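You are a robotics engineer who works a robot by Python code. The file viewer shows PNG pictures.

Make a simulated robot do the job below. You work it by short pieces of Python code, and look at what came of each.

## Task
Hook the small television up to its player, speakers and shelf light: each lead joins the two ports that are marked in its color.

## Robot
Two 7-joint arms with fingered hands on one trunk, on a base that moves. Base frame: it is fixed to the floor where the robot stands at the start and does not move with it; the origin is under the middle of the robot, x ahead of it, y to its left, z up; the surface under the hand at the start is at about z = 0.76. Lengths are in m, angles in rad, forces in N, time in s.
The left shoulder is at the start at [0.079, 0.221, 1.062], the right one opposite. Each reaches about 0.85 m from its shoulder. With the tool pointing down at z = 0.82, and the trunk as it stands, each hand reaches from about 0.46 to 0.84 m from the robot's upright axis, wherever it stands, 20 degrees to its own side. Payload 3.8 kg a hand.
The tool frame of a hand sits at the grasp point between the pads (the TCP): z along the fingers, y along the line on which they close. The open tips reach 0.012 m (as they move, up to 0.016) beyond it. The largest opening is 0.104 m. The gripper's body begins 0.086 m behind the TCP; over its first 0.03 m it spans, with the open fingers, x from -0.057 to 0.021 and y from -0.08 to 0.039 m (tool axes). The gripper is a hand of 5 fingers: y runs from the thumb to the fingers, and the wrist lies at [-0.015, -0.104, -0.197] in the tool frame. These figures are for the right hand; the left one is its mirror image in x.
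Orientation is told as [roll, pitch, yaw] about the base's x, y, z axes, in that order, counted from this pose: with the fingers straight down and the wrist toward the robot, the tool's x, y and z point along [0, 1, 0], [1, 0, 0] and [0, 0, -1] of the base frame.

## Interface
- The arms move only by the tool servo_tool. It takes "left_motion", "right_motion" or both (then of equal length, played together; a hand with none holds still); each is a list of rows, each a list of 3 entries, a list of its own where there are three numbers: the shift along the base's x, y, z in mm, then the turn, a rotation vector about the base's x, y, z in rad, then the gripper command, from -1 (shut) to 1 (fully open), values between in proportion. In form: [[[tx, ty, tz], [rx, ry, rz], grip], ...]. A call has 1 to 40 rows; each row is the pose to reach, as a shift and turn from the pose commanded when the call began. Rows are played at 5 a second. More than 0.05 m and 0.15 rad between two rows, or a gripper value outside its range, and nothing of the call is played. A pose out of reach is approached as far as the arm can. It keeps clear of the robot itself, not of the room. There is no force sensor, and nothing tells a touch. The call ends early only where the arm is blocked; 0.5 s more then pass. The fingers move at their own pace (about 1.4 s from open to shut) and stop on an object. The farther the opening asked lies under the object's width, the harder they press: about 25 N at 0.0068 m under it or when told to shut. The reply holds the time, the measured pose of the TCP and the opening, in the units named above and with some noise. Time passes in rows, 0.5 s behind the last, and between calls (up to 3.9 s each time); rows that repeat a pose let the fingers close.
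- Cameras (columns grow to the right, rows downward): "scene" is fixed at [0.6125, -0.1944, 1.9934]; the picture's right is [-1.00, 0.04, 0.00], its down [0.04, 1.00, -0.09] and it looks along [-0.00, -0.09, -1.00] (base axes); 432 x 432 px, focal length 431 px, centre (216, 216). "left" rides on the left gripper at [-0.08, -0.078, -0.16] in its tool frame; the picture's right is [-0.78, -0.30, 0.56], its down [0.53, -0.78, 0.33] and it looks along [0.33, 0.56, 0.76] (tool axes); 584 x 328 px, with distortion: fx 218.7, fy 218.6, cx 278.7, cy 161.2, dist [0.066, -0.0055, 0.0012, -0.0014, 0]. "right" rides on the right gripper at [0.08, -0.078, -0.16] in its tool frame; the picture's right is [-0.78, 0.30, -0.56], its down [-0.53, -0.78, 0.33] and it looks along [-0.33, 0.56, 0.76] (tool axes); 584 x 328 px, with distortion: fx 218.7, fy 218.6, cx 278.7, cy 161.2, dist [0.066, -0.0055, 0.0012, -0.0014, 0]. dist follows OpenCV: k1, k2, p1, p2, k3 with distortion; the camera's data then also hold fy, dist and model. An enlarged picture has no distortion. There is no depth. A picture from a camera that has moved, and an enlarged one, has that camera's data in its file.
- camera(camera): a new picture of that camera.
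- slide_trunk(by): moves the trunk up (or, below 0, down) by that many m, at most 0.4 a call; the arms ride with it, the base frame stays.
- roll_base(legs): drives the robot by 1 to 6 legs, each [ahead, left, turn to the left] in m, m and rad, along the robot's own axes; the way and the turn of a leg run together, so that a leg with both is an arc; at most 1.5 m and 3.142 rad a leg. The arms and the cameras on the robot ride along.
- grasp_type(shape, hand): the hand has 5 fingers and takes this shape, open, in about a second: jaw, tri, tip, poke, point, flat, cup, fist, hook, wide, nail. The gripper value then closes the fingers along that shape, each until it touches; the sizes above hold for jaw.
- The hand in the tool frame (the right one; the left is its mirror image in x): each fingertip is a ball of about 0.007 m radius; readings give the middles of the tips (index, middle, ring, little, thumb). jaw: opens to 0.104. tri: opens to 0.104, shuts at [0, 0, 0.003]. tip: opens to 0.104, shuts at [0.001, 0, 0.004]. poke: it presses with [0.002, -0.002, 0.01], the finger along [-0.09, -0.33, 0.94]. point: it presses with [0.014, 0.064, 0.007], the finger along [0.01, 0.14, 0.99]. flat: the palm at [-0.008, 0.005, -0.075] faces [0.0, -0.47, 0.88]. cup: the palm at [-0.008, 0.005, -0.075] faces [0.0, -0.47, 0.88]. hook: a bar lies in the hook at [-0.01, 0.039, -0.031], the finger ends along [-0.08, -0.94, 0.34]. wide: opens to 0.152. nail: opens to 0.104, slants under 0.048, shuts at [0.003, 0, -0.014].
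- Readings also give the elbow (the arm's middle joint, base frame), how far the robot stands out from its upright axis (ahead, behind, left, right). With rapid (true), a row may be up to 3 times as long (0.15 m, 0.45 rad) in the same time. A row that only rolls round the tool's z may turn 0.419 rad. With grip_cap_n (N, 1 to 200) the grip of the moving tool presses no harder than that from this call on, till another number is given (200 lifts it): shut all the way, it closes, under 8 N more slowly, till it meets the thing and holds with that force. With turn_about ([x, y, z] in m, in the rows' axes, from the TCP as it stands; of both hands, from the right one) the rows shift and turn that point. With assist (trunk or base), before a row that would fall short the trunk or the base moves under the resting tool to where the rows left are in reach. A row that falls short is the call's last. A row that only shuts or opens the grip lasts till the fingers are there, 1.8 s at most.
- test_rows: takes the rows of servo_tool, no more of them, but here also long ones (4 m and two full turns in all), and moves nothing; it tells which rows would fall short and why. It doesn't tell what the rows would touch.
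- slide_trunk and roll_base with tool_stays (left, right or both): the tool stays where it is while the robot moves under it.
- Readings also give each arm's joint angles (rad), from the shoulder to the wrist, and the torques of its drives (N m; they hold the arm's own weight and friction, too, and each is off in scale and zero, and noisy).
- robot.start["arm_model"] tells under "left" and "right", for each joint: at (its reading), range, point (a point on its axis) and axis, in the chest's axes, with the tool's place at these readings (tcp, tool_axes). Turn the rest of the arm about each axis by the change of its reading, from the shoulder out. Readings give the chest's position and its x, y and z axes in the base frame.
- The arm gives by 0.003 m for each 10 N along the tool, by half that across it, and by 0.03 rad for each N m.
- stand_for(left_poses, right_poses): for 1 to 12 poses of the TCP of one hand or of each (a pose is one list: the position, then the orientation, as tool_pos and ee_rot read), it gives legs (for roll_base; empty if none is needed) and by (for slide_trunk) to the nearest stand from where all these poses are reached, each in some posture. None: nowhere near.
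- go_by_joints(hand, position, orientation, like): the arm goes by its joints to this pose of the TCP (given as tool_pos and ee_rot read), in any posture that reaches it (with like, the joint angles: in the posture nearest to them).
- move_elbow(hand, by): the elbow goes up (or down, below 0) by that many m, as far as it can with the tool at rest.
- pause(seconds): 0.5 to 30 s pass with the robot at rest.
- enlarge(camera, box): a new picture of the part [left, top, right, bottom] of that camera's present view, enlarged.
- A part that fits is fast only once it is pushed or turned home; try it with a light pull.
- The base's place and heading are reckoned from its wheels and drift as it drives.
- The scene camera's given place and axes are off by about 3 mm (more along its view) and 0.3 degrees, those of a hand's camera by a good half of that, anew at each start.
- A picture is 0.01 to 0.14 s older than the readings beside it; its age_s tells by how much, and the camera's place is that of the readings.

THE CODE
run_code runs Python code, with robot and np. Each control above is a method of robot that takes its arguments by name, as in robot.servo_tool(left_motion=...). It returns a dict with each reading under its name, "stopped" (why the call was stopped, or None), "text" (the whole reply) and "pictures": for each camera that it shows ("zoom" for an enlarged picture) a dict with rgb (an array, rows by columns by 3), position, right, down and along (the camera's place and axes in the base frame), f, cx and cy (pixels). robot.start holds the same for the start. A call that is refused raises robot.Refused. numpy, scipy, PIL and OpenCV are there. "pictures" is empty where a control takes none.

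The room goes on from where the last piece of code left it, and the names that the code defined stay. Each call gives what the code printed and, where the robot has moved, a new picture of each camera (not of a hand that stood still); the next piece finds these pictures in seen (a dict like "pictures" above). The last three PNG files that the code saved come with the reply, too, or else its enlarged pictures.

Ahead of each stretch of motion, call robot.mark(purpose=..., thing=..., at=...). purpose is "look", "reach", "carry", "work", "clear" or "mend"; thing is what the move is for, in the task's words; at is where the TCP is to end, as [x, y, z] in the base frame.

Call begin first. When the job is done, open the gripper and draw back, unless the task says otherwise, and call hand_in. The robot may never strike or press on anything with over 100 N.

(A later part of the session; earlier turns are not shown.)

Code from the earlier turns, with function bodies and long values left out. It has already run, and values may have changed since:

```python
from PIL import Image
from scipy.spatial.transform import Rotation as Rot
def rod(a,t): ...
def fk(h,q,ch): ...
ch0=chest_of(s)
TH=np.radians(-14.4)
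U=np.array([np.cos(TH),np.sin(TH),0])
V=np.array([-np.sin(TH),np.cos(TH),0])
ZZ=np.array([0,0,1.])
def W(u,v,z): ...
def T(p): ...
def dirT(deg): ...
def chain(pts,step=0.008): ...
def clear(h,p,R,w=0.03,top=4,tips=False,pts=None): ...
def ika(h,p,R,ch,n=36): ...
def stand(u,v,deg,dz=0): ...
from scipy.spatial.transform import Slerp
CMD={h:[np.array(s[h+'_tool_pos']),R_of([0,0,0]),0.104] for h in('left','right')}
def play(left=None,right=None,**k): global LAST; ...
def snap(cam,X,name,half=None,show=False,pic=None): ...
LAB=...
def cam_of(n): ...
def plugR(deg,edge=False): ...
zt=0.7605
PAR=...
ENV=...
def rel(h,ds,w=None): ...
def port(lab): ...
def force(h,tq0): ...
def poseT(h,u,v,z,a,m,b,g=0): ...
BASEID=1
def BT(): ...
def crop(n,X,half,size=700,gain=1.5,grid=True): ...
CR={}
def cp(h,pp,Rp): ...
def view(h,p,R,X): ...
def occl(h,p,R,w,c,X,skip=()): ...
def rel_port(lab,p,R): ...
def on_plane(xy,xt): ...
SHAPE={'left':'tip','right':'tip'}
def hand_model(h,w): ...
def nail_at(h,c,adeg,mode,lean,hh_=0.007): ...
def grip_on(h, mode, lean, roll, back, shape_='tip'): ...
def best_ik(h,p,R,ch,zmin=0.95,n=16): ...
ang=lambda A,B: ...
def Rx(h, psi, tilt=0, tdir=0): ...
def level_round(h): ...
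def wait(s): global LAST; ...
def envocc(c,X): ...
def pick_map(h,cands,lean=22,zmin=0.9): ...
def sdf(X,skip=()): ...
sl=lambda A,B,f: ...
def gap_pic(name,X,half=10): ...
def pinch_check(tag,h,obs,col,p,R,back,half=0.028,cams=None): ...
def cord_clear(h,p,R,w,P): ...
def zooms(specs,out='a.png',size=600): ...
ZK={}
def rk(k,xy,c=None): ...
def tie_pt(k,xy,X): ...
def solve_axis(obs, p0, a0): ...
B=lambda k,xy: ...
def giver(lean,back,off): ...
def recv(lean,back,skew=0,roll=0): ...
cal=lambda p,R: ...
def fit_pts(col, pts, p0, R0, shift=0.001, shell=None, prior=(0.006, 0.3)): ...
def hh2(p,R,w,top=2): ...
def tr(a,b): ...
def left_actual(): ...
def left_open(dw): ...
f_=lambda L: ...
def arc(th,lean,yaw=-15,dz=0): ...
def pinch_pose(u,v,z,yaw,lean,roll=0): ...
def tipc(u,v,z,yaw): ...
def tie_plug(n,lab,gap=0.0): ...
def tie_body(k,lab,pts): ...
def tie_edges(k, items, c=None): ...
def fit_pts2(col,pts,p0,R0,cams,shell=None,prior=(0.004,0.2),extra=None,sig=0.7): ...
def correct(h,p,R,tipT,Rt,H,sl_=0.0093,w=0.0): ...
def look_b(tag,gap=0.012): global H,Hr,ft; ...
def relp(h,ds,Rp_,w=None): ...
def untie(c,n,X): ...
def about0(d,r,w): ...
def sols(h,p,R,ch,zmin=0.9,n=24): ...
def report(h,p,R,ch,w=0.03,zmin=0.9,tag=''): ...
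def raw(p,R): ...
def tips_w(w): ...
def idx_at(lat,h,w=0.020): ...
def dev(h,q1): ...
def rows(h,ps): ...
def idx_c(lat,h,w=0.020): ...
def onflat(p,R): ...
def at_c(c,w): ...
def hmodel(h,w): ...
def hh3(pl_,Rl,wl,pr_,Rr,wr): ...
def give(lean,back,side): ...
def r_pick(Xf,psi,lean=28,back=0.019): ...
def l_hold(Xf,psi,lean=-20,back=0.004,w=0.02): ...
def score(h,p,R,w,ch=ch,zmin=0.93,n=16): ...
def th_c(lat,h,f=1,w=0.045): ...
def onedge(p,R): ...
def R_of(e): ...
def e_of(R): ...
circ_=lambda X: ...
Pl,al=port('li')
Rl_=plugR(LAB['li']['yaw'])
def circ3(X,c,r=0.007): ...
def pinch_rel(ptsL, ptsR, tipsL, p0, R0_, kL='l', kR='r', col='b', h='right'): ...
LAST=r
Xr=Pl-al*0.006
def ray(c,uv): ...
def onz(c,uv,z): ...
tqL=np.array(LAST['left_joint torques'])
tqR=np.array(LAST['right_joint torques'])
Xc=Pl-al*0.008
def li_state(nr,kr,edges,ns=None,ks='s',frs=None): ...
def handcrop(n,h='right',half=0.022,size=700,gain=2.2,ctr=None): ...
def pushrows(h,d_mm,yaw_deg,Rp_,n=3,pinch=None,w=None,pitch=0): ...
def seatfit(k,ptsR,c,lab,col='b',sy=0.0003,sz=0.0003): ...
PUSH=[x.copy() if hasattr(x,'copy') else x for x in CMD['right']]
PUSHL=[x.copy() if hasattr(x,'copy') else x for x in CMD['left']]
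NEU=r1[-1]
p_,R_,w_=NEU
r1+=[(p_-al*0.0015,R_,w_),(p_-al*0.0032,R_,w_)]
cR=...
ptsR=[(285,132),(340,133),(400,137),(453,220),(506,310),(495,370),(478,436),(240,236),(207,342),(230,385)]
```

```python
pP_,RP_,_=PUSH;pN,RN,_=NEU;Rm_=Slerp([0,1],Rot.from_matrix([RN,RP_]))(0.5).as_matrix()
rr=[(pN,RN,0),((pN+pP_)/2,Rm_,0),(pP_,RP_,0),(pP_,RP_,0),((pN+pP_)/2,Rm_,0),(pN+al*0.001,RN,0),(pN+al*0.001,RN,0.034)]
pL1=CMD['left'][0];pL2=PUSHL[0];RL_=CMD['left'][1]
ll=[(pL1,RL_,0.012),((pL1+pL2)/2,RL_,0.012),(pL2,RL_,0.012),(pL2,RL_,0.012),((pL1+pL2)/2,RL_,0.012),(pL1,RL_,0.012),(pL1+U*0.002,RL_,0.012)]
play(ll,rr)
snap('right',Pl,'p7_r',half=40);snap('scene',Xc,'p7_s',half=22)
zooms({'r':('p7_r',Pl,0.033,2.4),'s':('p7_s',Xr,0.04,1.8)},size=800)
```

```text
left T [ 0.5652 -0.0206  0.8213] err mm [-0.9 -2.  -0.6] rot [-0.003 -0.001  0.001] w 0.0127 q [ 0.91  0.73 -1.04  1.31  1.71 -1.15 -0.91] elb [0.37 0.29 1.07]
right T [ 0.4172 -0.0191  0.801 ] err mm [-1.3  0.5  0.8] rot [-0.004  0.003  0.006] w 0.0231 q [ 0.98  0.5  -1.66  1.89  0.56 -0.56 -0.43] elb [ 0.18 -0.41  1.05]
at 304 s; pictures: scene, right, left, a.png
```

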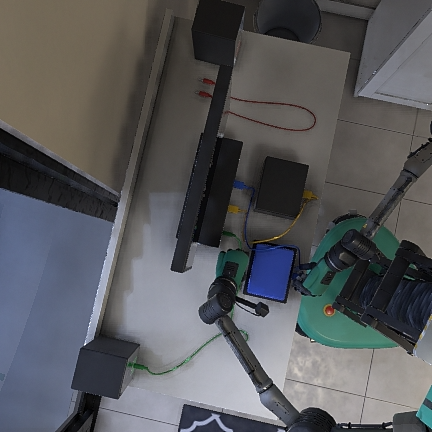

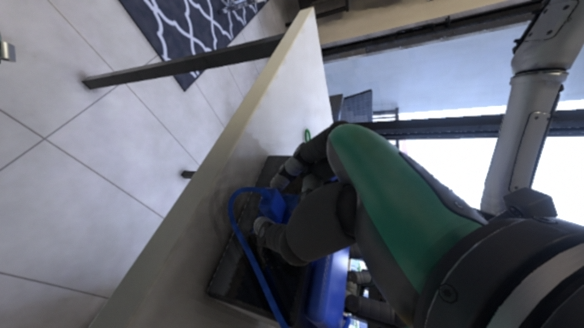

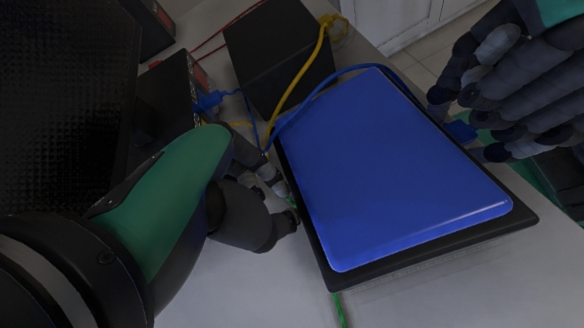

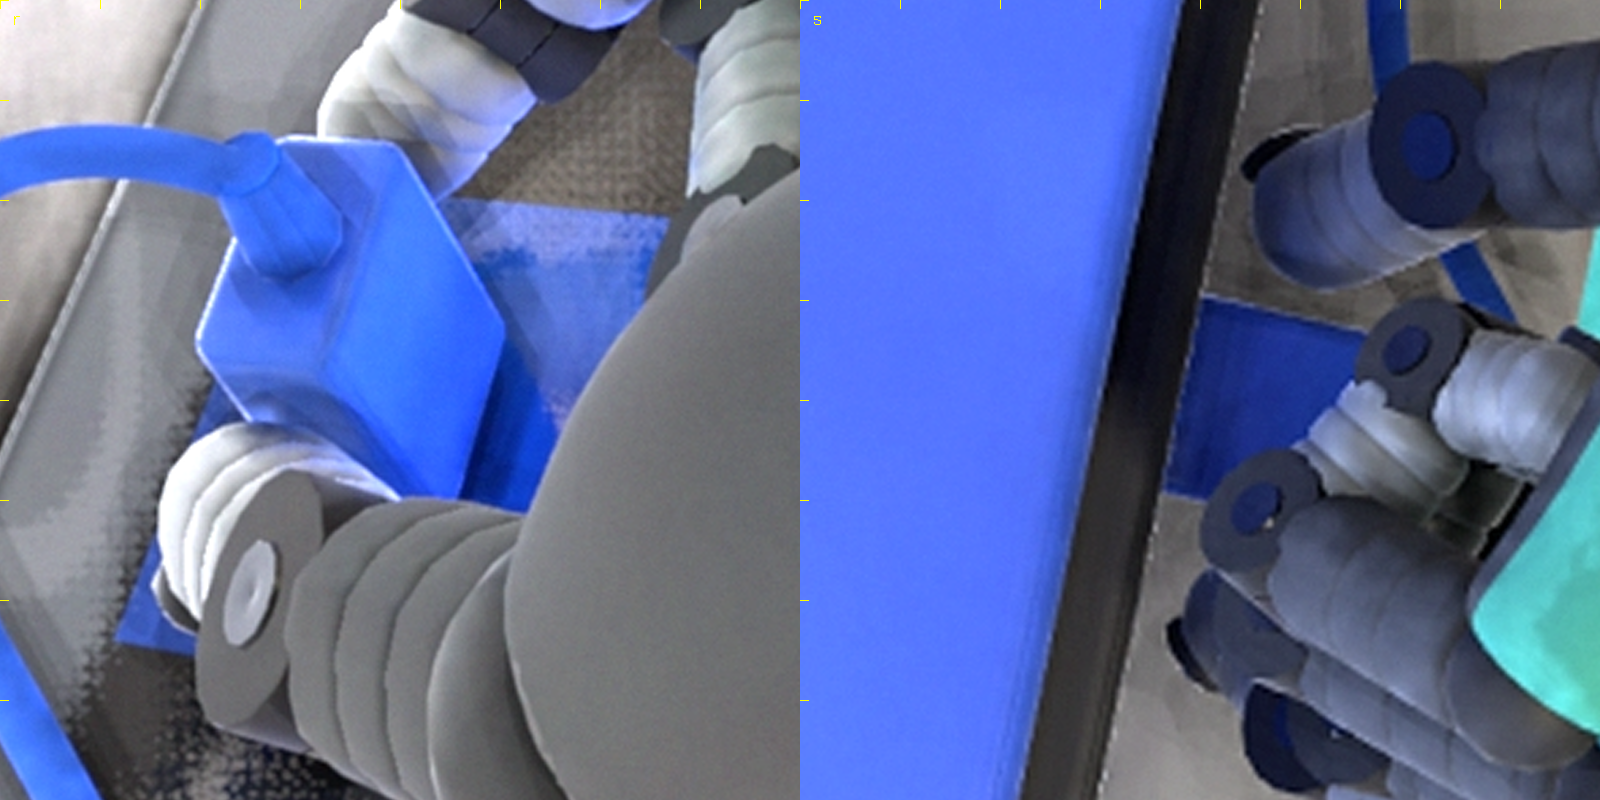

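```python
cR=tie_edges('r',[('li',3,(450,198)),('li',3,(660,216)),('li',1,(120,642)),('li',1,(192,654)),('li',2,(196,428)),('li',2,(117,636)),('li',2,(212,385)),('li',2,(152,540))])
ptsR=[(282,137),(340,139),(395,143),(450,232),(504,322),(485,400),(460,495),(232,245),(196,346),(222,388),(245,418)]
p9,R9=seatfit('r',ptsR,cR,'li')
Xred=W(0.62,-0.52,0.77);snap('scene',Xred,'q0_s',half=85)
im,bk,fw=crop('q0_s',Xred,0.24,size=1000,gain=1.7);Image.fromarray(im).save('a.png');CR['q']=(im,bk,fw);ZK['q']='q0_s'
print(ENV);print({k:(np.round(T(v['c']),4),round(v['yaw'],1)) for k,v in LAB.items()})
```

```text
r tie px [7.16 9.41] [ 0.1  0.5  0.5  0.   0.3 -1.   0.6  0.1]
res [ 0.5  0.1  1.4  0.4 -0.2  0.1  1.4 -0.1 -0.   0.9  1.4 -0.2  1.4] sd [0.54 0.23 0.21] [0.9 0.6 0.9]
tip-port mm [8.49 0.12 0.64] front [-0.81 -0.06  0.43] rot deg [-1.2 -1.3  1.1]
{'table': (0.378, 0.94, -0.7, 0.37, 0, 0.7605), 'rim': (0.915, 0.94, -0.7, 0.37, 0, 0.84), 'tvbase': (0.6315, 0.757, -0.35, -0.052, 0, 0.835), 'screen': (0.687, 0.73, -0.437, 0.018, 0.865, 1.11), 'light': (0.433, 0.553, -0.094, 0.056, 0, 0.836), 'lens': (0.441, 0.545, -0.086, 0.048, 0, 0.858), 'player': (0.446, 0.569, -0.325, -0.175, 0, 0.835), 'Lspk': (0.8, 0.921, 0.253, 0.353, 0, 0.928), 'Rspk': (0.702, 0.825, -0.682, -0.584, 0, 0.928), 'cab': (-1, 0.17, -2, -0.88, 0, 2), 'yplug': (np.float64(0.5983318357097017), np.float64(0.6383318357097018), np.float64(-0.17581955636764457), np.float64(-0.15481955636764455), 0.793, 0.805), 'bplug': (0.596, 0.64, -0.247, -0.227, 0.793, 0.805)}
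{'spkL': (array([0.8021, 0.3046, 0.7974]), np.float64(-0.5)), 'tvg': (array([ 0.6428, -0.0969,  0.7971]), np.float64(-1.4)), 'tvy': (array([ 0.6411, -0.1669,  0.7971]), np.float64(-1.4)), 'tvb': (array([ 0.6394, -0.2369,  0.7971]), np.float64(-1.4)), 'tvr': (array([ 0.6377, -0.307 ,  0.7971]), np.float64(-1.4)), 'pl': (array([ 0.4456, -0.2498,  0.7969]), np.float64(-0.7)), 'li': (array([ 0.4349, -0.0186,  0.7967]), np.float64(-0.6)), 'spkR': (array([ 0.7083, -0.6309,  0.7965]), np.float64(-3.5))}
at 304 s; pictures: a.png
```

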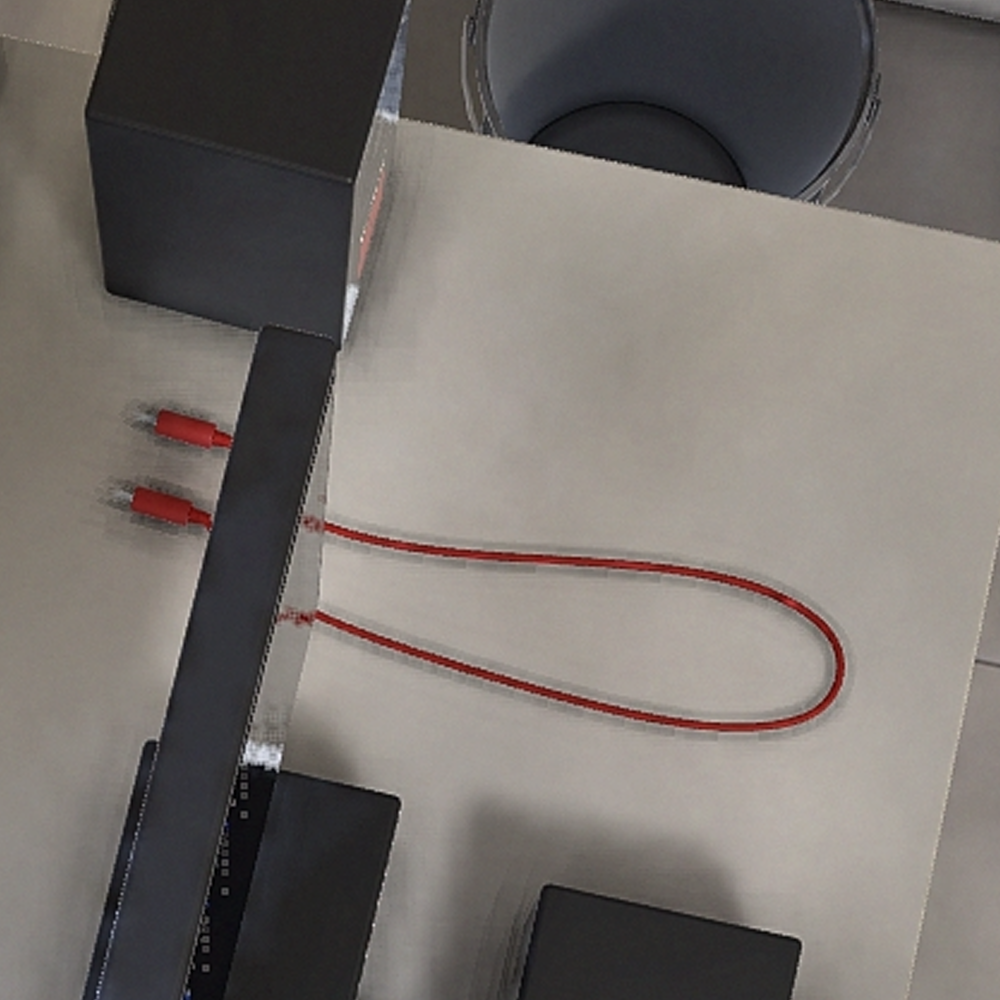

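```python
cS=cam_of('q0_s')
g=lambda x,z:np.round(T(onz(cS,CR['q'][1](*x),z)),4)
print('spk bottom',g((106,291),zt),g((340,349),zt),g((392,150),zt))
print('spk top',g((87,108),0.928),g((351,181),0.928))
print('screen top',g((262,326),1.11),g((336,340),1.11),'bottom front',g((330,440),0.865),g((280,770),0.865))
print('tvbase',g((400,797),0.835),g((148,741),0.835),'player',g((545,885),0.835),g((801,940),0.835))
print('table edge',g((400,118),zt),g((990,238),zt),g((985,580),zt))
cord=[(325,525),(420,548),(560,559),(700,573),(790,603),(835,645),(838,685),(800,718),(740,728),(640,716),(500,675),(400,643),(318,617)]
CORD=np.array([onz(cS,CR['q'][1](*x),zt+0.002) for x in cord]);print([np.round(T(x)[:2],3).tolist() for x in CORD]);print('len',np.linalg.norm(np.diff(CORD,axis=0),axis=1).sum())
snap('scene',W(0.77,-0.503,0.766),'q1_s',half=18);zooms({'s':('q1_s',W(0.77,-0.503,0.766),0.05,2.0)},size=900)
```

```text
spk bottom [ 0.8282 -0.5872  0.7605] [ 0.7106 -0.5818  0.7605] [ 0.7061 -0.6859  0.7605]
spk top [ 0.8278 -0.5894  0.928 ] [ 0.7117 -0.5806  0.928 ]
screen top [ 0.7196 -0.4296  1.11  ] [ 0.6933 -0.43    1.11  ] bottom front [ 0.7007 -0.4937  0.865 ] [ 0.6919 -0.3429  0.865 ]
tvbase [ 0.6378 -0.35    0.835 ] [ 0.7542 -0.3519  0.835 ] player [ 0.5661 -0.3239  0.835 ] [ 0.4492 -0.3228  0.835 ]
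table edge [ 0.7056 -0.7027  0.7605] [ 0.4116 -0.7014  0.7605] [ 0.383  -0.5324  0.7605]
[[0.7, -0.493], [0.653, -0.492], [0.586, -0.5], [0.518, -0.507], [0.473, -0.501], [0.448, -0.485], [0.443, -0.466], [0.458, -0.447], [0.485, -0.436], [0.533, -0.432], [0.603, -0.438], [0.653, -0.444], [0.694, -0.448]]
len 0.5410364239532396
at 304 s; pictures: a.png
```

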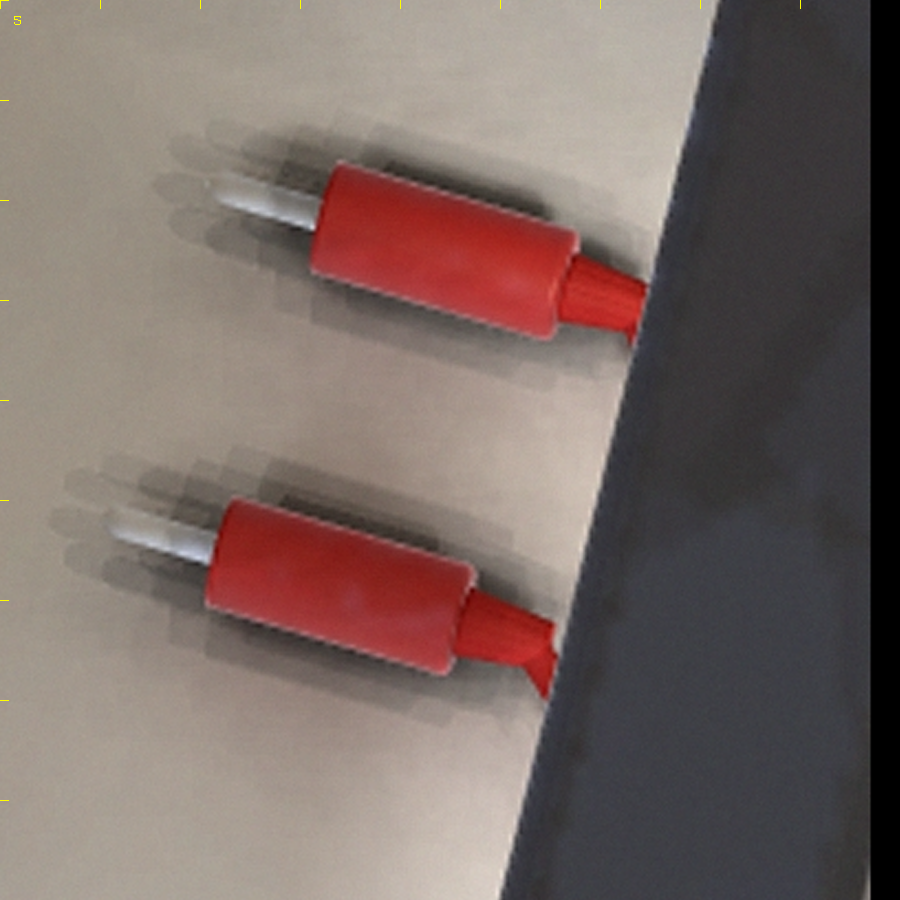

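```python
cS=cam_of('q1_s');g3=lambda x:onz(cS,CR['s'][1](*x),zt+0.006)
RED={}
for k,(f1,f2,r1_,r2_) in{'A':((338,160),(311,271),(581,233),(550,340)),'B':((232,498),(205,605),(477,568),(447,676))}.items():
    f=(g3(f1)+g3(f2))/2;r_=(g3(r1_)+g3(r2_))/2;a=T(f-r_);RED[k]=(f,np.degrees(np.arctan2(a[1],a[0])));print(k,np.round(T(f),4),RED[k][1],np.linalg.norm(f-r_))
ENV['screen']=(0.691,0.73,-0.432,0.018,0.865,1.11);ENV['Rspk']=(0.707,0.829,-0.688,-0.581,0,0.928)
ENV['light']=(0.436,0.557,-0.094,0.056,0,0.836)
def plugclear(h,p,R,w,k):
    A,nm=hand_model(h,w);X=A[:,:3]@R.T+p;f,yw=RED[k];a=dirT(yw);t=np.clip((X-f)@a,-0.04,0.0);d=np.linalg.norm(X-f-t[:,None]*a,axis=1)-A[:,3]-0.006;i=d.argmin();return round(d[i]*1000),nm[i]
SHAPE['right']='nail'
for k,o in(('B','A'),('A','B')):
  for mode in'LI':
    for lean in(15,22,28,35,42):
        s=''
        for sk in(-40,-30,-20,-10,0,10,20,30):
            f,yw=RED[k];p,R=nail_at('right',f-dirT(yw)*0.019,yw+sk,mode,lean)
            c=[y for y in clear('right',p,R,0.023,4) if y[1]!='table'][0];s+='%4d:%s/%-4s'%(c[0],c[1][:2],c[2][:4])
        print(k,mode,lean,s,plugclear('right',*nail_at('right',f-dirT(yw)*0.019,yw,mode,lean),0.023,o))
SHAPE['right']='tip'
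```

```text
A [ 0.7891 -0.5262  0.7665] -5.120864103891273 0.028051809972580086
B [ 0.7926 -0.4862  0.7665] -4.791903522925248 0.028226540225348793
B L 15    5:Rs/wris -12:Rs/wris -25:Rs/wris -31:Rs/wris -35:Rs/wris -35:Rs/wris -37:Rs/wris -36:Rs/wris (-11, 'thumb')
B L 22   23:sc/palm   5:Rs/wris -13:Rs/wris -30:Rs/wris -38:Rs/wris -40:Rs/wris -42:Rs/wris -44:Rs/wris (-11, 'thumb')
B L 28   18:sc/palm  21:Rs/wris   1:Rs/wris -18:Rs/wris -37:Rs/wris -46:Rs/wris -46:Rs/wris -50:Rs/wris (-11, 'thumb')
B L 35   16:sc/palm  23:sc/palm  20:Rs/wris   0:Rs/wris -19:Rs/wris -37:Rs/wris -55:Rs/wris -58:Rs/wris (-11, 'thumb')
B L 42   12:sc/wris  21:sc/palm  25:sc/palm  18:Rs/wris  -1:Rs/wris -20:Rs/wris -39:Rs/wris -63:Rs/wris (-11, 'thumb')
B I 15    3:sc/palm  -6:sc/palm -23:sc/wris -44:sc/wris -64:sc/wris -61:sc/wris -45:sc/wris -33:sc/wris (-8, 'index')
B I 22    3:sc/palm -19:sc/wris -42:sc/wris -64:sc/wris -59:sc/wris -43:sc/wris -32:sc/wris -20:sc/cam  (-8, 'index')
B I 28   -7:sc/wris -32:sc/wris -57:sc/wris -63:sc/wris -43:sc/wris -35:sc/wris -25:sc/cam  -19:sc/cam  (-8, 'index')
B I 35  -20:sc/wris -47:sc/wris -70:sc/wris -46:sc/wris -31:sc/wris -25:sc/cam  -26:sc/cam  -33:sc/cam  (-8, 'index')
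B I 42  -31:sc/wris -61:sc/wris -55:sc/wris -30:sc/wris -27:sc/cam  -28:sc/cam  -38:sc/cam  -25:sc/cam  (-8, 'index')
A L 15  -20:Rs/wris -33:Rs/wris -43:Rs/wris -45:Rs/wris -47:Rs/wris -51:Rs/wris -52:Rs/wris -51:Rs/wris (-8, 'index')
A L 22   -1:Rs/wris -15:Rs/wris -28:Rs/wris -39:Rs/wris -49:Rs/wris -52:Rs/wris -57:Rs/wris -58:Rs/wris (-8, 'index')
A L 28   13:Rs/wris  -1:Rs/wris -16:Rs/wris -30:Rs/wris -41:Rs/wris -53:Rs/wris -60:Rs/wris -63:Rs/wris (-8, 'index')
A L 35   20:Rs/thum  12:Rs/wris  -3:Rs/wris -17:Rs/wris -32:Rs/wris -43:Rs/wris -52:Rs/wris -68:Rs/wris (-8, 'index')
A L 42   21:Rs/thum  16:Rs/thum   8:Rs/wris  -6:Rs/wris -21:Rs/wris -34:Rs/wris -44:Rs/wris -59:Rs/wris (-8, 'index')
A I 15   11:sc/palm  -4:sc/wris -26:sc/wris -47:sc/wris -67:sc/wris -58:sc/wris -39:sc/wris -18:sc/wris (-11, 'thumb')
A I 22    2:sc/wris -21:sc/wris -44:sc/wris -67:sc/wris -56:sc/wris -38:sc/wris -19:sc/wris  -2:Rs/inde (-11, 'thumb')
A I 28  -10:sc/wris -35:sc/wris -60:sc/wris -60:sc/wris -39:sc/wris -21:sc/wris  -4:Rs/inde  -3:Rs/inde (-11, 'thumb')
A I 35  -22:sc/wris -50:sc/wris -67:sc/wris -43:sc/wris -21:sc/wris  -5:Rs/inde  -5:Rs/inde  -4:Rs/inde (-11, 'thumb')
A I 42  -34:sc/wris -63:sc/wris -52:sc/wris -28:sc/wris -14:sc/cam   -8:sc/cam   -6:Rs/inde  -5:Rs/ring (-11, 'thumb')
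at 304 s; pictures: none, as the robot has not moved
```

```python
def plugclear(h,p,R,w,k):
    A,nm=hand_model(h,w);X=A[:,:3]@R.T+p;f,yw=RED[k];a=dirT(yw);best=(99,'')
    for t0,t1,r,tag in((-0.026,-0.002,0.006,'body'),(-0.038,-0.028,0.0035,'boot'),(0,0.0125,0.0018,'pin')):
        t=np.clip((X-f)@a,t0,t1);d=np.linalg.norm(X-f-t[:,None]*a,axis=1)-A[:,3]-r;i=d.argmin()
        best=min(best,(round(d[i]*1000),nm[i][:3]+'/'+tag))
    return best
SHAPE['right']='nail';SHAPE['left']='nail'
for k,o in(('B','A'),('A','B')):
    for lean in(28,34,40):
      for bk in(0.016,0.020):
        s=''
        for sk in(-40,-35,-30,-25,-20,-15):
            f,yw=RED[k];p,R=nail_at('right',f-dirT(yw)*bk,yw+sk,'L',lean)
            c=[y for y in clear('right',p,R,0.024,4) if y[1]!='table'][0];pc_=plugclear('right',p,R,0.024,o);s+='|%3d:%s/%-3s %3d %-8s'%(c[0],c[1][:2],c[2][:3],*pc_)
        print(k,lean,bk,s)
print('left hand')
for k,o in(('B','A'),('A','B')):
    for lean in(28,34,40,46):
        s=''
        for sk in(20,30,40,50):
            f,yw=RED[k];p,R=nail_at('left',f-dirT(yw)*0.018,yw+sk,'L',lean)
            c=[y for y in clear('left',p,R,0.024,4) if y[1]!='table'][0];pc_=plugclear('left',p,R,0.024,o);s+='|%3d:%s/%-3s %3d %-8s'%(c[0],c[1][:2],c[2][:3],*pc_)
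        print(k,lean,s)
SHAPE['right']='tip';SHAPE['left']='tip'
```

```text
B 28 0.016 | 19:sc/pal  -1 thu/boot| 22:sc/pal  -4 thu/boot| 19:Rs/wri  -6 thu/boot|  9:Rs/wri  -7 thu/boot| -1:Rs/wri  -8 thu/body|-11:Rs/wri -10 thu/body
B 28 0.02 | 18:sc/pal   2 thu/boot| 21:sc/pal  -2 thu/boot| 22:Rs/wri  -5 thu/boot| 12:Rs/wri  -7 thu/boot|  2:Rs/wri  -8 thu/boot| -8:Rs/wri  -8 thu/body
B 34 0.016 | 17:sc/pal   0 thu/boot| 20:sc/pal  -3 thu/boot| 23:sc/pal  -6 thu/boot| 25:Rs/wri  -7 thu/boot| 15:Rs/wri  -8 thu/body|  5:Rs/wri -10 thu/body
B 34 0.02 | 16:sc/pal   2 thu/boot| 20:sc/pal  -2 thu/boot| 22:sc/pal  -5 thu/boot| 25:sc/pal  -7 thu/boot| 18:Rs/wri  -8 thu/boot|  8:Rs/wri  -8 thu/boot
B 40 0.016 | 15:sc/wri   0 thu/boot| 19:sc/pal  -3 thu/boot| 22:sc/pal  -6 thu/boot| 24:sc/pal  -7 thu/boot| 26:sc/pal  -8 thu/body| 21:Rs/wri -10 thu/body
B 40 0.02 | 15:sc/wri   2 thu/boot| 18:sc/pal  -1 thu/boot| 21:sc/pal  -5 thu/boot| 23:sc/pal  -7 thu/boot| 25:sc/pal  -8 thu/boot| 25:Rs/wri  -8 thu/boot
A 28 0.016 | 12:Rs/wri   0 ind/body|  4:Rs/wri  -3 ind/body| -3:Rs/wri  -5 ind/body|-11:Rs/wri  -7 ind/body|-18:Rs/wri  -7 ind/body|-26:Rs/wri  -8 ind/body
A 28 0.02 | 13:Rs/wri  -3 ind/body|  7:Rs/wri  -5 ind/body| -1:Rs/wri  -6 ind/body| -8:Rs/wri  -7 ind/body|-15:Rs/wri  -7 ind/body|-22:Rs/wri  -8 ind/body
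A 34 0.016 | 20:Rs/thu  -1 ind/body| 16:Rs/wri  -4 ind/body|  8:Rs/wri  -6 ind/body|  1:Rs/wri  -7 ind/body| -6:Rs/wri  -7 ind/body|-14:Rs/wri  -8 ind/body
A 34 0.02 | 20:Rs/thu  -3 ind/body| 18:Rs/wri  -5 ind/body| 11:Rs/wri  -7 ind/body|  3:Rs/wri  -7 ind/body| -4:Rs/wri  -7 ind/body|-11:Rs/wri  -8 ind/body
A 40 0.016 | 20:Rs/thu  -2 ind/body| 17:Rs/thu  -5 ind/body| 15:Rs/thu  -7 ind/body| 11:Rs/wri  -8 ind/body|  4:Rs/wri  -8 ind/body| -4:Rs/wri  -8 ind/body
A 40 0.02 | 20:Rs/thu  -4 ind/body| 18:Rs/thu  -6 ind/body| 16:Rs/thu  -7 ind/body| 13:Rs/wri  -8 ind/body|  6:Rs/wri  -8 ind/body| -1:Rs/wri  -8 ind/body
left hand
B 28 |-44:sc/wri  -7 ind/body|-32:sc/wri  -6 ind/body|-18:sc/wri  -2 ind/body| -2:sc/wri   3 ind/pin 
B 34 |-34:sc/wri  -7 ind/body|-18:sc/wri  -6 ind/body| -2:sc/wri  -2 ind/body| 15:sc/wri   2 ind/pin 
B 40 |-24:sc/wri  -8 ind/body| -8:sc/wri  -7 ind/body|  9:sc/wri  -3 ind/body| 25:sc/wri   1 ind/pin 
B 46 |-16:sc/wri  -8 ind/body|  1:sc/wri  -8 ind/body| 18:sc/wri  -4 ind/body| 28:Rs/ind   0 ind/pin 
A 28 |-33:sc/wri  -8 thu/boot|-12:sc/wri  -5 thu/boot| -2:Rs/ind   0 thu/boot| -1:Rs/ind   7 thu/boot
A 34 |-16:sc/wri  -8 thu/boot| -5:Rs/ind  -5 thu/boot| -3:Rs/ind   1 thu/boot| -5:Rs/ind   8 thu/boot
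A 40 | -7:Rs/ind  -8 thu/boot| -6:Rs/ind  -5 thu/boot| -5:Rs/ind   1 thu/boot| -9:Rs/ind   8 thu/boot
A 46 | -7:Rs/ind  -8 thu/boot| -7:Rs/ind  -5 thu/boot| -8:Rs/ind   1 thu/boot|-12:Rs/ind   8 thu/boot
at 304 s; pictures: none, as the robot has not moved
```

```python
Rz_,t_=BT();bx,by,bh=LAST['robot x, y, heading'];Rb0=rod([0,0,1],bh)
CHREL=(Rb0.T@(np.array(LAST['chest position'])-[bx,by,0]),Rb0.T@np.array(LAST['chest axes']).T);print(CHREL[0],ch0[0])
def stand2(u,v,deg):
    P=W(u,v,0);Rz=rod([0,0,1],TH+np.radians(deg));return (P+Rz@CHREL[0],Rz@CHREL[1])
print('now',np.round(T(Rz_@[bx,by,0]+t_),3),np.degrees(bh+PAR.get(('b',BASEID),np.zeros(3))[2]-TH))
Ps,as_=port('spkR');Rs_=plugR(LAB['spkR']['yaw']);Pt,at_=port('tvr');Rt_=plugR(LAB['tvr']['yaw'])
def seatpose(h,P,Rp,mode,lean,back):
    p_,R_=grip_on(h,mode,lean,0,back,'nail');return P+Rp@p_,Rp@R_
f,yw=RED['B']
KP={'dragA0':('right','tip',*poseT('right',0.63,-0.494,zt+0.007,0,'L',10)),
'dragA1':('right','tip',*poseT('right',0.48,-0.52,zt+0.007,0,'L',10)),
'pickA_L':('left','nail',*nail_at('left',W(0.615,-0.52,0),0,'L',30)),
'spk_L':('left','nail',*seatpose('left',Ps,Rs_,'L',30,0.021)),
'top_R':('right','tip',*poseT('right',0.765,-0.635,0.935,0,'L',10)),
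'pickB':('right','nail',*nail_at('right',f-dirT(yw)*0.02,yw-22,'L',33)),
'tv_R':('right','nail',*seatpose('right',Pt,Rt_,'L',30,0.021)),
'pickA_R':('right','nail',*nail_at('right',W(0.615,-0.52,0),0,'L',30)),
'spk_R':('right','nail',*seatpose('right',Ps,Rs_,'L',30,0.021)),
'top_L':('left','tip',*poseT('left',0.755,-0.625,0.935,-50,'L',10))}
def evalstand(c,keys=KP,n=12):
    s=''
    for k in keys:
        h,sh,p,R=KP[k];old=SHAPE[h];SHAPE[h]=sh;x=score(h,p,R,0.02,c,zmin=0.9,n=n);SHAPE[h]=old
        s+=' %s:%s'%(k,'--' if x is None else '%.2f/%d'%(x[1],x[2][0]))
    return s
for nm,fn in(('hi',stand2),('lo',stand)):
  for st in[(0.08,-0.3,-25),(0.08,-0.35,-15),(0.10,-0.35,-25),(0.10,-0.40,-10),(0.10,-0.3,-35)]:
    print(nm,st,evalstand(fn(*st)))
```

```text
[-0.0074  0.0068  1.2199] [0.0401 0.0003 1.0721]
now [ 0.044 -0.025  0.   ] -17.818117667142573
hi (0.08, -0.3, -25)  dragA0:-- dragA1:0.71/154 pickA_L:0.75/72 spk_L:-- top_R:-- pickB:-- tv_R:0.33/-2 pickA_R:0.41/86 spk_R:-- top_L:--
hi (0.08, -0.35, -15)  dragA0:0.55/47 dragA1:0.83/89 pickA_L:0.68/73 spk_L:-- top_R:-- pickB:-- tv_R:0.46/-2 pickA_R:0.65/86 spk_R:0.20/-9 top_L:--
hi (0.1, -0.35, -25)  dragA0:-- dragA1:0.83/98 pickA_L:0.92/72 spk_L:0.49/-7 top_R:-- pickB:-- tv_R:0.27/-2 pickA_R:0.49/86 spk_R:-- top_L:--
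hi (0.1, -0.4, -10)  dragA0:0.57/47 dragA1:0.64/108 pickA_L:0.75/73 spk_L:0.25/-7 top_R:-- pickB:-- tv_R:0.45/-2 pickA_R:0.78/86 spk_R:0.70/-9 top_L:--
hi (0.1, -0.3, -35)  dragA0:-- dragA1:0.67/154 pickA_L:0.98/71 spk_L:0.58/-7 top_R:-- pickB:-- tv_R:0.14/-2 pickA_R:0.31/86 spk_R:-- top_L:--
lo (0.08, -0.3, -25)  dragA0:0.58/47 dragA1:0.67/45 pickA_L:0.69/68 spk_L:0.56/-7 top_R:-- pickB:0.33/20 tv_R:0.49/-2 pickA_R:0.86/86 spk_R:0.66/-9 top_L:--
lo (0.08, -0.35, -15)  dragA0:0.75/47 dragA1:0.47/25 pickA_L:0.72/69 spk_L:0.46/-7 top_R:-- pickB:0.55/20 tv_R:0.61/-2 pickA_R:0.83/68 spk_R:0.86/-9 top_L:--
lo (0.1, -0.35, -25)  dragA0:0.61/47 dragA1:0.53/26 pickA_L:0.49/70 spk_L:0.74/-7 top_R:-- pickB:0.36/20 tv_R:0.40/-2 pickA_R:0.88/70 spk_R:0.75/-9 top_L:--
lo (0.1, -0.4, -10)  dragA0:0.86/47 dragA1:0.31/56 pickA_L:0.61/70 spk_L:0.52/-7 top_R:0.36/-1 pickB:0.68/20 tv_R:0.61/-2 pickA_R:0.65/65 spk_R:0.95/-9 top_L:--
lo (0.1, -0.3, -35)  dragA0:0.40/47 dragA1:0.76/54 pickA_L:0.47/66 spk_L:0.83/-7 top_R:-- pickB:-- tv_R:0.30/-2 pickA_R:0.66/86 spk_R:0.47/-9 top_L:--
at 304 s; pictures: none, as the robot has not moved
```

```python
def hhw(hl,hr,cL,cR_):
    # hands plus forearms; hl=(p,R,w,q,shape)
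    P=[]
    for h,(p,R,w,q,sh),c in(('left',hl,cL),('right',hr,cR_)):
        old=SHAPE[h];SHAPE[h]=sh;A,nm=hand_model(h,w);SHAPE[h]=old;X=np.c_[A[:,:3]@R.T+p,A[:,3]]
        pts_=fk(h,q,c)[2];E=np.array(chain([(*pts_[1],.055),(*pts_[3],.055),(*pts_[5],.045)]));P.append((np.r_[X,E],list(nm)+['arm']*len(E)))
    (A,na),(B,nb)=P;d=np.linalg.norm(A[:,None,:3]-B[None,:,:3],axis=2)-A[:,3][:,None]-B[:,3][None];i,j=np.unravel_index(d.argmin(),d.shape);return round(d[i,j]*1000),na[i]+'/'+nb[j]
c=stand(0.10,-0.37,-18)
SHAPE['left']=SHAPE['right']='nail'
oL=score('left',*KP['spk_L'][2:],0.012,c,0.9);oR=score('right',*KP['spk_R'][2:],0.012,c,0.9)
SHAPE['left']=SHAPE['right']='tip'
print(oL,oR)
for h in('right','left'):
  out=[]
  for a in((-90,-60,-30,0,30) if h=='right' else(90,60,30,0,-30,-60)):
    for lean in(0,20,40):
      for ro in(-25,0,25):
        p,R=poseT(h,0.755,-0.635,0.935,a,'L',lean,ro);x=score(h,p,R,0.004,c,0.95,n=10)
        if x is None:continue
        A,nm=hand_model(h,0.004);X=A[:,:3]@R.T+p;dd=sdf(X)['Rspk']-A[:,3];low=round(1000*dd[2:].min())
        oth=[y for y in clear(h,p,R,0.004,3,pts=fk(h,x[3],c)[2]) if y[1] not in('Rspk','table')][0]
        k=hhw((*KP['spk_L'][2:],0.012,oL[3],'nail'),(p,R,0.004,x[3],'tip'),c,c) if h=='right' else hhw((p,R,0.004,x[3],'tip'),(*KP['spk_R'][2:],0.012,oR[3],'nail'),c,c)
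        out.append((min(x[1],0.5)+0.004*min(k[0],50)+0.004*min(oth[0],50),a,lean,ro,x[1],low,oth,k,view(h,p,R,Ps-as_*0.01)))
  out.sort(key=lambda x:-x[0])
  for x in out[:9]:print(h,x[1:8],x[8][0],x[8][2])
```

```text
(0.372, np.float64(0.63), (-7, 'Rspk', 'little'), array([ 1.2269,  0.2289, -1.0399,  1.4031,  0.7469, -1.0018, -0.5198])) (0.364, np.float64(0.92), (-9, 'Rspk', 'little'), array([ 1.2198,  0.5357, -0.9212,  1.3584,  1.5056, -1.0913, -1.4804]))
right (-90, 0, 0, np.float64(0.7), 11, (101, 'screen', 'cam'), (54, 'palm/thumb')) [195. 263.] [ 0.677 -0.555  1.099]
right (-60, 0, 0, np.float64(0.69), 11, (153, 'cab', 'arm'), (55, 'palm/ttip')) [178. 245.] [ 0.647 -0.605  1.099]
right (-30, 0, 25, np.float64(0.65), 6, (152, 'cab', 'arm'), (56, 'palm/ttip')) [147. 269.] [ 0.616 -0.716  1.051]
right (-30, 20, 0, np.float64(0.77), 10, (138, 'cab', 'arm'), (57, 'palm/ttip')) [140. 200.] [ 0.602 -0.637  1.062]
right (-30, 20, 25, np.float64(0.95), 5, (93, 'cab', 'arm'), (51, 'palm/thumb')) [109. 255.] [ 0.579 -0.677  1.017]
right (0, 40, 25, np.float64(0.83), 2, (108, 'cab', 'arm'), (55, 'palm/thumb')) [ 83. 202.] [ 0.588 -0.737  0.969]
right (-30, 40, 0, np.float64(0.94), 7, (99, 'cab', 'arm'), (49, 'wrist/cam')) [107. 174.] [ 0.572 -0.619  1.009]
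right (0, 40, 0, np.float64(0.87), 7, (113, 'cab', 'arm'), (49, 'palm/index')) [125. 146.] [ 0.588 -0.713  1.009]
right (0, 20, 0, np.float64(0.49), 10, (163, 'screen', 'index'), (59, 'palm/itip')) [152. 175.] [ 0.624 -0.713  1.062]
left (30, 20, -25, np.float64(0.65), 5, (48, 'screen', 'arm'), (48, 'thumb/palm')) [448. 267.] [ 0.579 -0.593  1.017]
left (60, 0, -25, np.float64(0.59), 6, (64, 'screen', 'arm'), (45, 'thumb/palm')) [398. 308.] [ 0.594 -0.634  1.051]
left (30, 20, 0, np.float64(0.5), 10, (42, 'screen', 'arm'), (57, 'ttip/palm')) [419. 209.] [ 0.602 -0.633  1.062]
left (0, 40, 0, np.float64(0.56), 7, (42, 'screen', 'arm'), (50, 'index/wrist')) [439. 153.] [ 0.588 -0.557  1.009]
left (30, 40, -25, np.float64(0.67), 2, (85, 'screen', 'arm'), (39, 'thumb/palm')) [486. 255.] [ 0.56  -0.63   0.969]
left (60, 0, 0, np.float64(0.47), 11, (34, 'screen', 'arm'), (55, 'ttip/palm')) [375. 252.] [ 0.647 -0.665  1.099]
left (30, 40, 0, np.float64(0.46), 7, (81, 'screen', 'arm'), (28, 'cam/wrist')) [453. 184.] [ 0.572 -0.651  1.009]
left (0, 40, -25, np.float64(0.9), 2, (15, 'screen', 'wrist'), (51, 'thumb/palm')) [480. 213.] [ 0.588 -0.533  0.969]
left (0, 40, 25, np.float64(0.37), -1, (71, 'screen', 'arm'), (35, 'palm/wrist')) [393. 112.] [ 0.588 -0.596  1.035]
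at 304 s; pictures: none, as the robot has not moved
```

```python
SHAPE['right']='nail'
for lean in(9,15):
    pI,RI=seatpose('right',Ps,Rs_,'I',lean,0.018);print(lean,f_(clear('right',pI,RI,0.012,4)))
pI,RI=seatpose('right',Ps,Rs_,'I',11,0.018)
SHAPE['right']='tip'
def stand_mix(u,v,deg,f):
    a,b=stand(u,v,deg),stand2(u,v,deg);return (a[0]*(1-f)+b[0]*f,Slerp([0,1],Rot.from_matrix([a[1],b[1]]))(f).as_matrix())
def search_top(c,nshow=3):
    SHAPE['right']='nail';S=[x for x in ika('right',pI,RI,c,16) if x[2][2]>0.88 and x[1][5]<0 and x[0]>0.25];SHAPE['right']='tip'
    if not S:print('  right none');return
    xr=max(S,key=lambda x:min(x[0],0.45)-0.5*abs(x[2][2]-1.0));out=[]
    for (uu,vv) in((0.73,-0.655),(0.76,-0.635)):
     for a in(120,90,60,30):
      for lean in(-20,0,20):
        for ro in(-25,-10,10):
            p,R=poseT('left',uu,vv,0.935,a,'L',lean,ro);S=[x for x in ika('left',p,R,c,10) if x[2][2]>1.0 and x[1][5]<0 and x[0]>0.2]
            if not S:continue
            x=max(S,key=lambda x:min(x[0],0.4)+x[2][2])
            oth=[y for y in clear('left',p,R,0.004,3,pts=fk('left',x[1],c)[2]) if y[1] not in('Rspk','table')][0]
            k=hhw((p,R,0.004,x[1],'tip'),(pI,RI,0.012,xr[1],'nail'),c,c)
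            out.append((min(x[0],0.4)*50+min(k[0],oth[0],40),uu,vv,a,lean,ro,round(x[0],2),oth,k))
    out.sort(key=lambda x:-x[0]);print('  right',round(xr[0],2),np.round(xr[1],2),np.round(T(xr[2]),2))
    for x in out[:nshow]:print('  ',x[1:])
for st in[(0.10,-0.37,-18),(0.10,-0.40,-30),(0.12,-0.42,-25),(0.12,-0.35,-40)]:
    print(st);search_top(stand(*st))
```

```text
9 4:Rspk/thumb 33:table/thumb 49:screen/wrist 174:tvbase/wrist
15 8:Rspk/thumb 33:table/thumb 57:screen/wrist 170:tvbase/wrist
(0.1, -0.37, -18)
  right 0.38 [ 1.87  0.12 -1.92  1.17  1.19 -1.63  2.46] [ 0.38 -0.7   1.07]
   (0.76, -0.635, 30, 20, 10, np.float64(0.24), (67, 'screen', 'arm'), (41, 'thumb/cam'))
   (0.73, -0.655, 60, 0, 10, np.float64(0.22), (68, 'screen', 'arm'), (50, 'little/cam'))
   (0.73, -0.655, 30, 20, 10, np.float64(0.23), (90, 'screen', 'arm'), (37, 'cam/arm'))
(0.1, -0.4, -30)
  right none
(0.12, -0.42, -25)
  right none
(0.12, -0.35, -40)
  right none
at 304 s; pictures: none, as the robot has not moved
```

```python
KP['spk_I']=('right','nail',pI,RI);KP['pickA_I']=('right','nail',*nail_at('right',W(0.61,-0.525,0),0,'I',14))
KP['dragI0']=('right','tip',*poseT('right',0.57,-0.502,zt+0.007,0,'I',10));KP['dragI1']=('right','tip',*poseT('right',0.42,-0.53,zt+0.007,0,'I',10))
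KP['topL1']=('left','tip',*poseT('left',0.745,-0.645,0.935,30,'L',20,10));KP['topL2']=('left','tip',*poseT('left',0.735,-0.65,0.935,60,'L',0,0));KP['topL3']=('left','tip',*poseT('left',0.735,-0.65,0.935,50,'L',15,-5))
for st in[(0.10,-0.37,-18),(0.12,-0.40,-15),(0.12,-0.45,-10),(0.12,-0.45,-15),(0.10,-0.42,-10),(0.10,-0.48,-5),(0.12,-0.36,-20),(0.08,-0.42,-15),(0.12,-0.32,-22)]:
    print(st,evalstand(stand(*st),['dragI0','dragI1','pickA_I','spk_I','topL1','topL2','topL3','pickB','tv_R'],n=16))
```

```text
(0.1, -0.37, -18)  dragI0:0.12/48 dragI1:0.05/128 pickA_I:0.21/20 spk_I:0.38/6 topL1:0.27/-4 topL2:0.43/-1 topL3:0.42/-2 pickB:0.50/20 tv_R:0.51/-2
(0.12, -0.4, -15)  dragI0:0.04/48 dragI1:0.17/128 pickA_I:0.08/20 spk_I:0.36/6 topL1:0.37/-4 topL2:0.49/-1 topL3:0.47/-2 pickB:0.60/20 tv_R:0.52/-2
(0.12, -0.45, -10)  dragI0:-- dragI1:0.25/128 pickA_I:-- spk_I:0.29/6 topL1:0.42/-4 topL2:0.42/-1 topL3:0.42/-2 pickB:0.63/20 tv_R:0.47/-2
(0.12, -0.45, -15)  dragI0:-- dragI1:0.18/128 pickA_I:0.06/20 spk_I:0.33/6 topL1:0.44/-4 topL2:0.46/-1 topL3:0.47/-2 pickB:0.48/20 tv_R:0.35/-2
(0.1, -0.42, -10)  dragI0:0.03/48 dragI1:0.19/128 pickA_I:0.09/20 spk_I:0.33/6 topL1:0.22/-4 topL2:0.39/-1 topL3:0.40/-2 pickB:0.63/20 tv_R:0.55/-2
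(0.1, -0.48, -5)  dragI0:-- dragI1:0.25/118 pickA_I:0.01/20 spk_I:0.28/6 topL1:0.32/-4 topL2:0.44/-1 topL3:0.45/-2 pickB:0.63/20 tv_R:0.47/-2
(0.12, -0.36, -20)  dragI0:0.09/48 dragI1:0.08/128 pickA_I:0.18/20 spk_I:0.40/6 topL1:0.36/-4 topL2:0.48/-1 topL3:0.47/-2 pickB:0.54/20 tv_R:0.52/-2
(0.08, -0.42, -15)  dragI0:0.13/48 dragI1:0.07/128 pickA_I:0.17/20 spk_I:0.34/6 topL1:0.36/-4 topL2:0.49/-1 topL3:0.40/-2 pickB:0.40/20 tv_R:0.39/-2
(0.12, -0.32, -22)  dragI0:0.15/48 dragI1:0.02/128 pickA_I:0.25/20 spk_I:0.42/6 topL1:0.20/-4 topL2:0.40/-1 topL3:0.39/-2 pickB:0.55/20 tv_R:0.60/-2
at 304 s; pictures: none, as the robot has not moved
```

```python
ST=(0.11,-0.355,-19);cN=stand(*ST)
print(evalstand(cN,['dragA0','dragA1','pickB','tv_R','spk_I','topL2','topL3'],n=16))
SHAPE['right']='nail';pV,RV=seatpose('right',Pt-at_*0.018,Rt_,'L',30,0.021);xV=score('right',pV,RV,0.012,cN,0.9)
out=[];Xv=Pt-at_*0.006
for uu in(0.52,0.56,0.60):
 for vv in(-0.16,-0.10,-0.04):
  for zz in(0.87,0.91):
   for a in(-75,-50,-25,0):
    for lean in(-15,10,35):
     for ro in(-30,0):
      p,R=poseT('left',uu,vv,zz,a,'L',lean,ro);px,dist,cp_=view('left',p,R,Xv)
      if not(25<px[0]<560 and 20<px[1]<305):continue
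      dv=cp_-T(Xv);off_=np.degrees(np.arcsin(abs(dv[0])/dist));el=np.degrees(np.arctan2(dv[2],dv[1]))
      if off_>18 or el>48 or dv[0]>-0.005:continue
      cw=W(*cp_);o1=occl('left',p,R,0.012,cw,Xv)[0];o2=occl('right',pV,RV,0.012,cw,Xv)[0]
      if o1<12 or o2<3:continue
      cl=clear('left',p,R,0.012,1)[0]
      if cl[0]<20:continue
      out.append((dist,uu,vv,zz,a,lean,ro,px,round(off_),round(el),o1,o2,cl,p,R))
out.sort(key=lambda x:x[0]);n_=0
for x in out:
    s=score('left',x[13],x[14],0.012,cN,0.92,n=12)
    if s is None or s[1]<0.2 or s[2][0]<20:continue
    print(x[:13],s[1:3],np.round(s[3],1),hhw((x[13],x[14],0.012,s[3],'tip'),(pV,RV,0.012,xV[3],'nail'),cN,cN));n_+=1
    if n_>9:break
SHAPE['right']='tip';print(len(out))
```

```text
dragA0:0.80/47 dragA1:0.42/24 pickB:0.54/20 tv_R:0.55/-2 spk_I:0.39/6 topL2:0.41/-1 topL3:0.41/-2
0
at 304 s; pictures: none, as the robot has not moved
```

```python
SHAPE['right']='nail'
# from which directions is the pin tip visible past the right hand?
for el in(10,20,30,40,50,60,70,80):
    print(el,[occl('right',pV,RV,0.012,Xv+0.3*(np.cos(np.radians(o))*(V*np.cos(np.radians(el))+ZZ*np.sin(np.radians(el)))-U*np.sin(np.radians(o))),Xv)[0] for o in(2,8,15,25)])
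out=[]
for uu in(0.50,0.54,0.58,0.61):
 for vv in(-0.16,-0.10,-0.04,0.03):
  for zz in(0.83,0.87,0.91):
   for a in(-75,-50,-25,0):
    for lean in(-30,-15,10):
     for ro in(-50,-25,0):
      p,R=poseT('left',uu,vv,zz,a,'L',lean,ro);px,dist,cp_=view('left',p,R,Xv)
      if not(25<px[0]<560 and 20<px[1]<305):continue
      dv=cp_-T(Xv);off_=np.degrees(np.arcsin(abs(dv[0])/dist));el=np.degrees(np.arctan2(dv[2],dv[1]))
      if off_>22 or el>55 or dv[0]>0.0:continue
      cw=W(*cp_);o1=occl('left',p,R,0.012,cw,Xv)[0]
      if o1<6:continue
      o2=occl('right',pV,RV,0.012,cw,Xv)[0]
      cl=clear('left',p,R,0.012,1)[0]
      if cl[0]<15:continue
      out.append((dist,uu,vv,zz,a,lean,ro,px,round(off_),round(el),o1,o2,cl,p,R))
out.sort(key=lambda x:x[0]);n_=0;print(len(out))
for x in out[:60]:
    s=score('left',x[13],x[14],0.012,cN,0.92,n=12)
    if s is None or s[1]<0.2 or s[2][0]<15:continue
    print(x[:13],s[1:3],np.round(s[3],1));n_+=1
    if n_>11:break
SHAPE['right']='tip'
```

```text
10 [np.float64(25.2), np.float64(21.5), np.float64(16.8), np.float64(9.4)]
20 [np.float64(25.0), np.float64(21.9), np.float64(18.0), np.float64(9.4)]
30 [np.float64(20.7), np.float64(18.2), np.float64(15.4), np.float64(8.8)]
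40 [np.float64(16.2), np.float64(12.9), np.float64(9.5), np.float64(6.6)]
50 [np.float64(12.5), np.float64(8.4), np.float64(3.9), np.float64(-0.6)]
60 [np.float64(10.7), np.float64(6.3), np.float64(0.7), np.float64(-7.3)]
70 [np.float64(4.5), np.float64(-0.3), np.float64(-2.6), np.float64(-6.6)]
80 [np.float64(3.7), np.float64(-1.6), np.float64(-9.2), np.float64(-8.7)]
0
at 304 s; pictures: none, as the robot has not moved
```

```python
SHAPE['right']='nail';out=[]
for uu in(0.52,0.56,0.60):
 for vv in(-0.16,-0.10,-0.04):
  for zz in(0.87,0.91):
   for a in(-75,-50,-25,0):
    for lean in(-30,-15,10):
     for ro in(-50,-25,0):
      p,R=poseT('left',uu,vv,zz,a,'L',lean,ro);px,dist,cp_=view('left',p,R,Xv)
      if not(25<px[0]<560 and 20<px[1]<305):continue
      dv=cp_-T(Xv);off_=np.degrees(np.arcsin(abs(dv[0])/dist));el=np.degrees(np.arctan2(dv[2],dv[1]))
      if off_>18 or el>48 or dv[0]>-0.005:continue
      cw=W(*cp_);o1=occl('left',p,R,0.012,cw,Xv,skip=('cam',))[0]
      if o1<10:continue
      o2=occl('right',pV,RV,0.012,cw,Xv)[0]
      cl=clear('left',p,R,0.012,1)[0]
      if cl[0]<20:continue
      out.append((dist,uu,vv,zz,a,lean,ro,px,round(off_),round(el),float(o1),float(o2),cl,p,R))
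out.sort(key=lambda x:x[0]);n_=0;print(len(out))
for x in out[:80]:
    s=score('left',x[13],x[14],0.012,cN,0.92,n=12)
    if s is None or s[1]<0.2 or s[2][0]<20:continue
    print(x[:13],s[1:3],np.round(s[3],1));n_+=1
    if n_>11:break
SHAPE['right']='tip'
```

```text
6
(np.float64(0.453), 0.6, -0.04, 0.91, 0, 10, 0, array([269.,  98.]), 18, 37, 30.2, 10.4, (49, 'screen', 'little')) (np.float64(0.5), (49, 'screen', 'little')) [ 2.2  2.  -1.7  1.9  2.1 -1.5 -1.3]
(np.float64(0.457), 0.6, -0.04, 0.87, 0, 10, -25, array([300., 128.]), 18, 23, 36.2, 15.5, (44, 'light', 'ttip')) (np.float64(0.34), (44, 'light', 'ttip')) [ 2.1  2.  -1.9  1.7  2.5 -1.4 -1.7]
(np.float64(0.464), 0.6, -0.04, 0.87, 0, 10, -50, array([338., 172.]), 17, 14, 41.9, 15.6, (34, 'lens', 'thumb')) (np.float64(0.3), (34, 'lens', 'thumb')) [ 0.   2.  -0.9  1.5 -2.5 -1.7 -2.6]
(np.float64(0.473), 0.6, -0.04, 0.91, 0, 10, -25, array([313., 139.]), 17, 28, 40.2, 14.6, (49, 'screen', 'little')) (np.float64(0.35), (49, 'screen', 'little')) [ 2.1  2.  -1.8  1.7  2.5 -1.5 -1.6]
(np.float64(0.475), 0.6, -0.04, 0.91, 0, 10, -50, array([351., 187.]), 17, 19, 45.0, 16.7, (49, 'screen', 'little')) (np.float64(0.31), (49, 'screen', 'little')) [ 0.2  2.1 -1.   1.5 -2.5 -1.7 -2.5]
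at 304 s; pictures: none, as the robot has not moved
```

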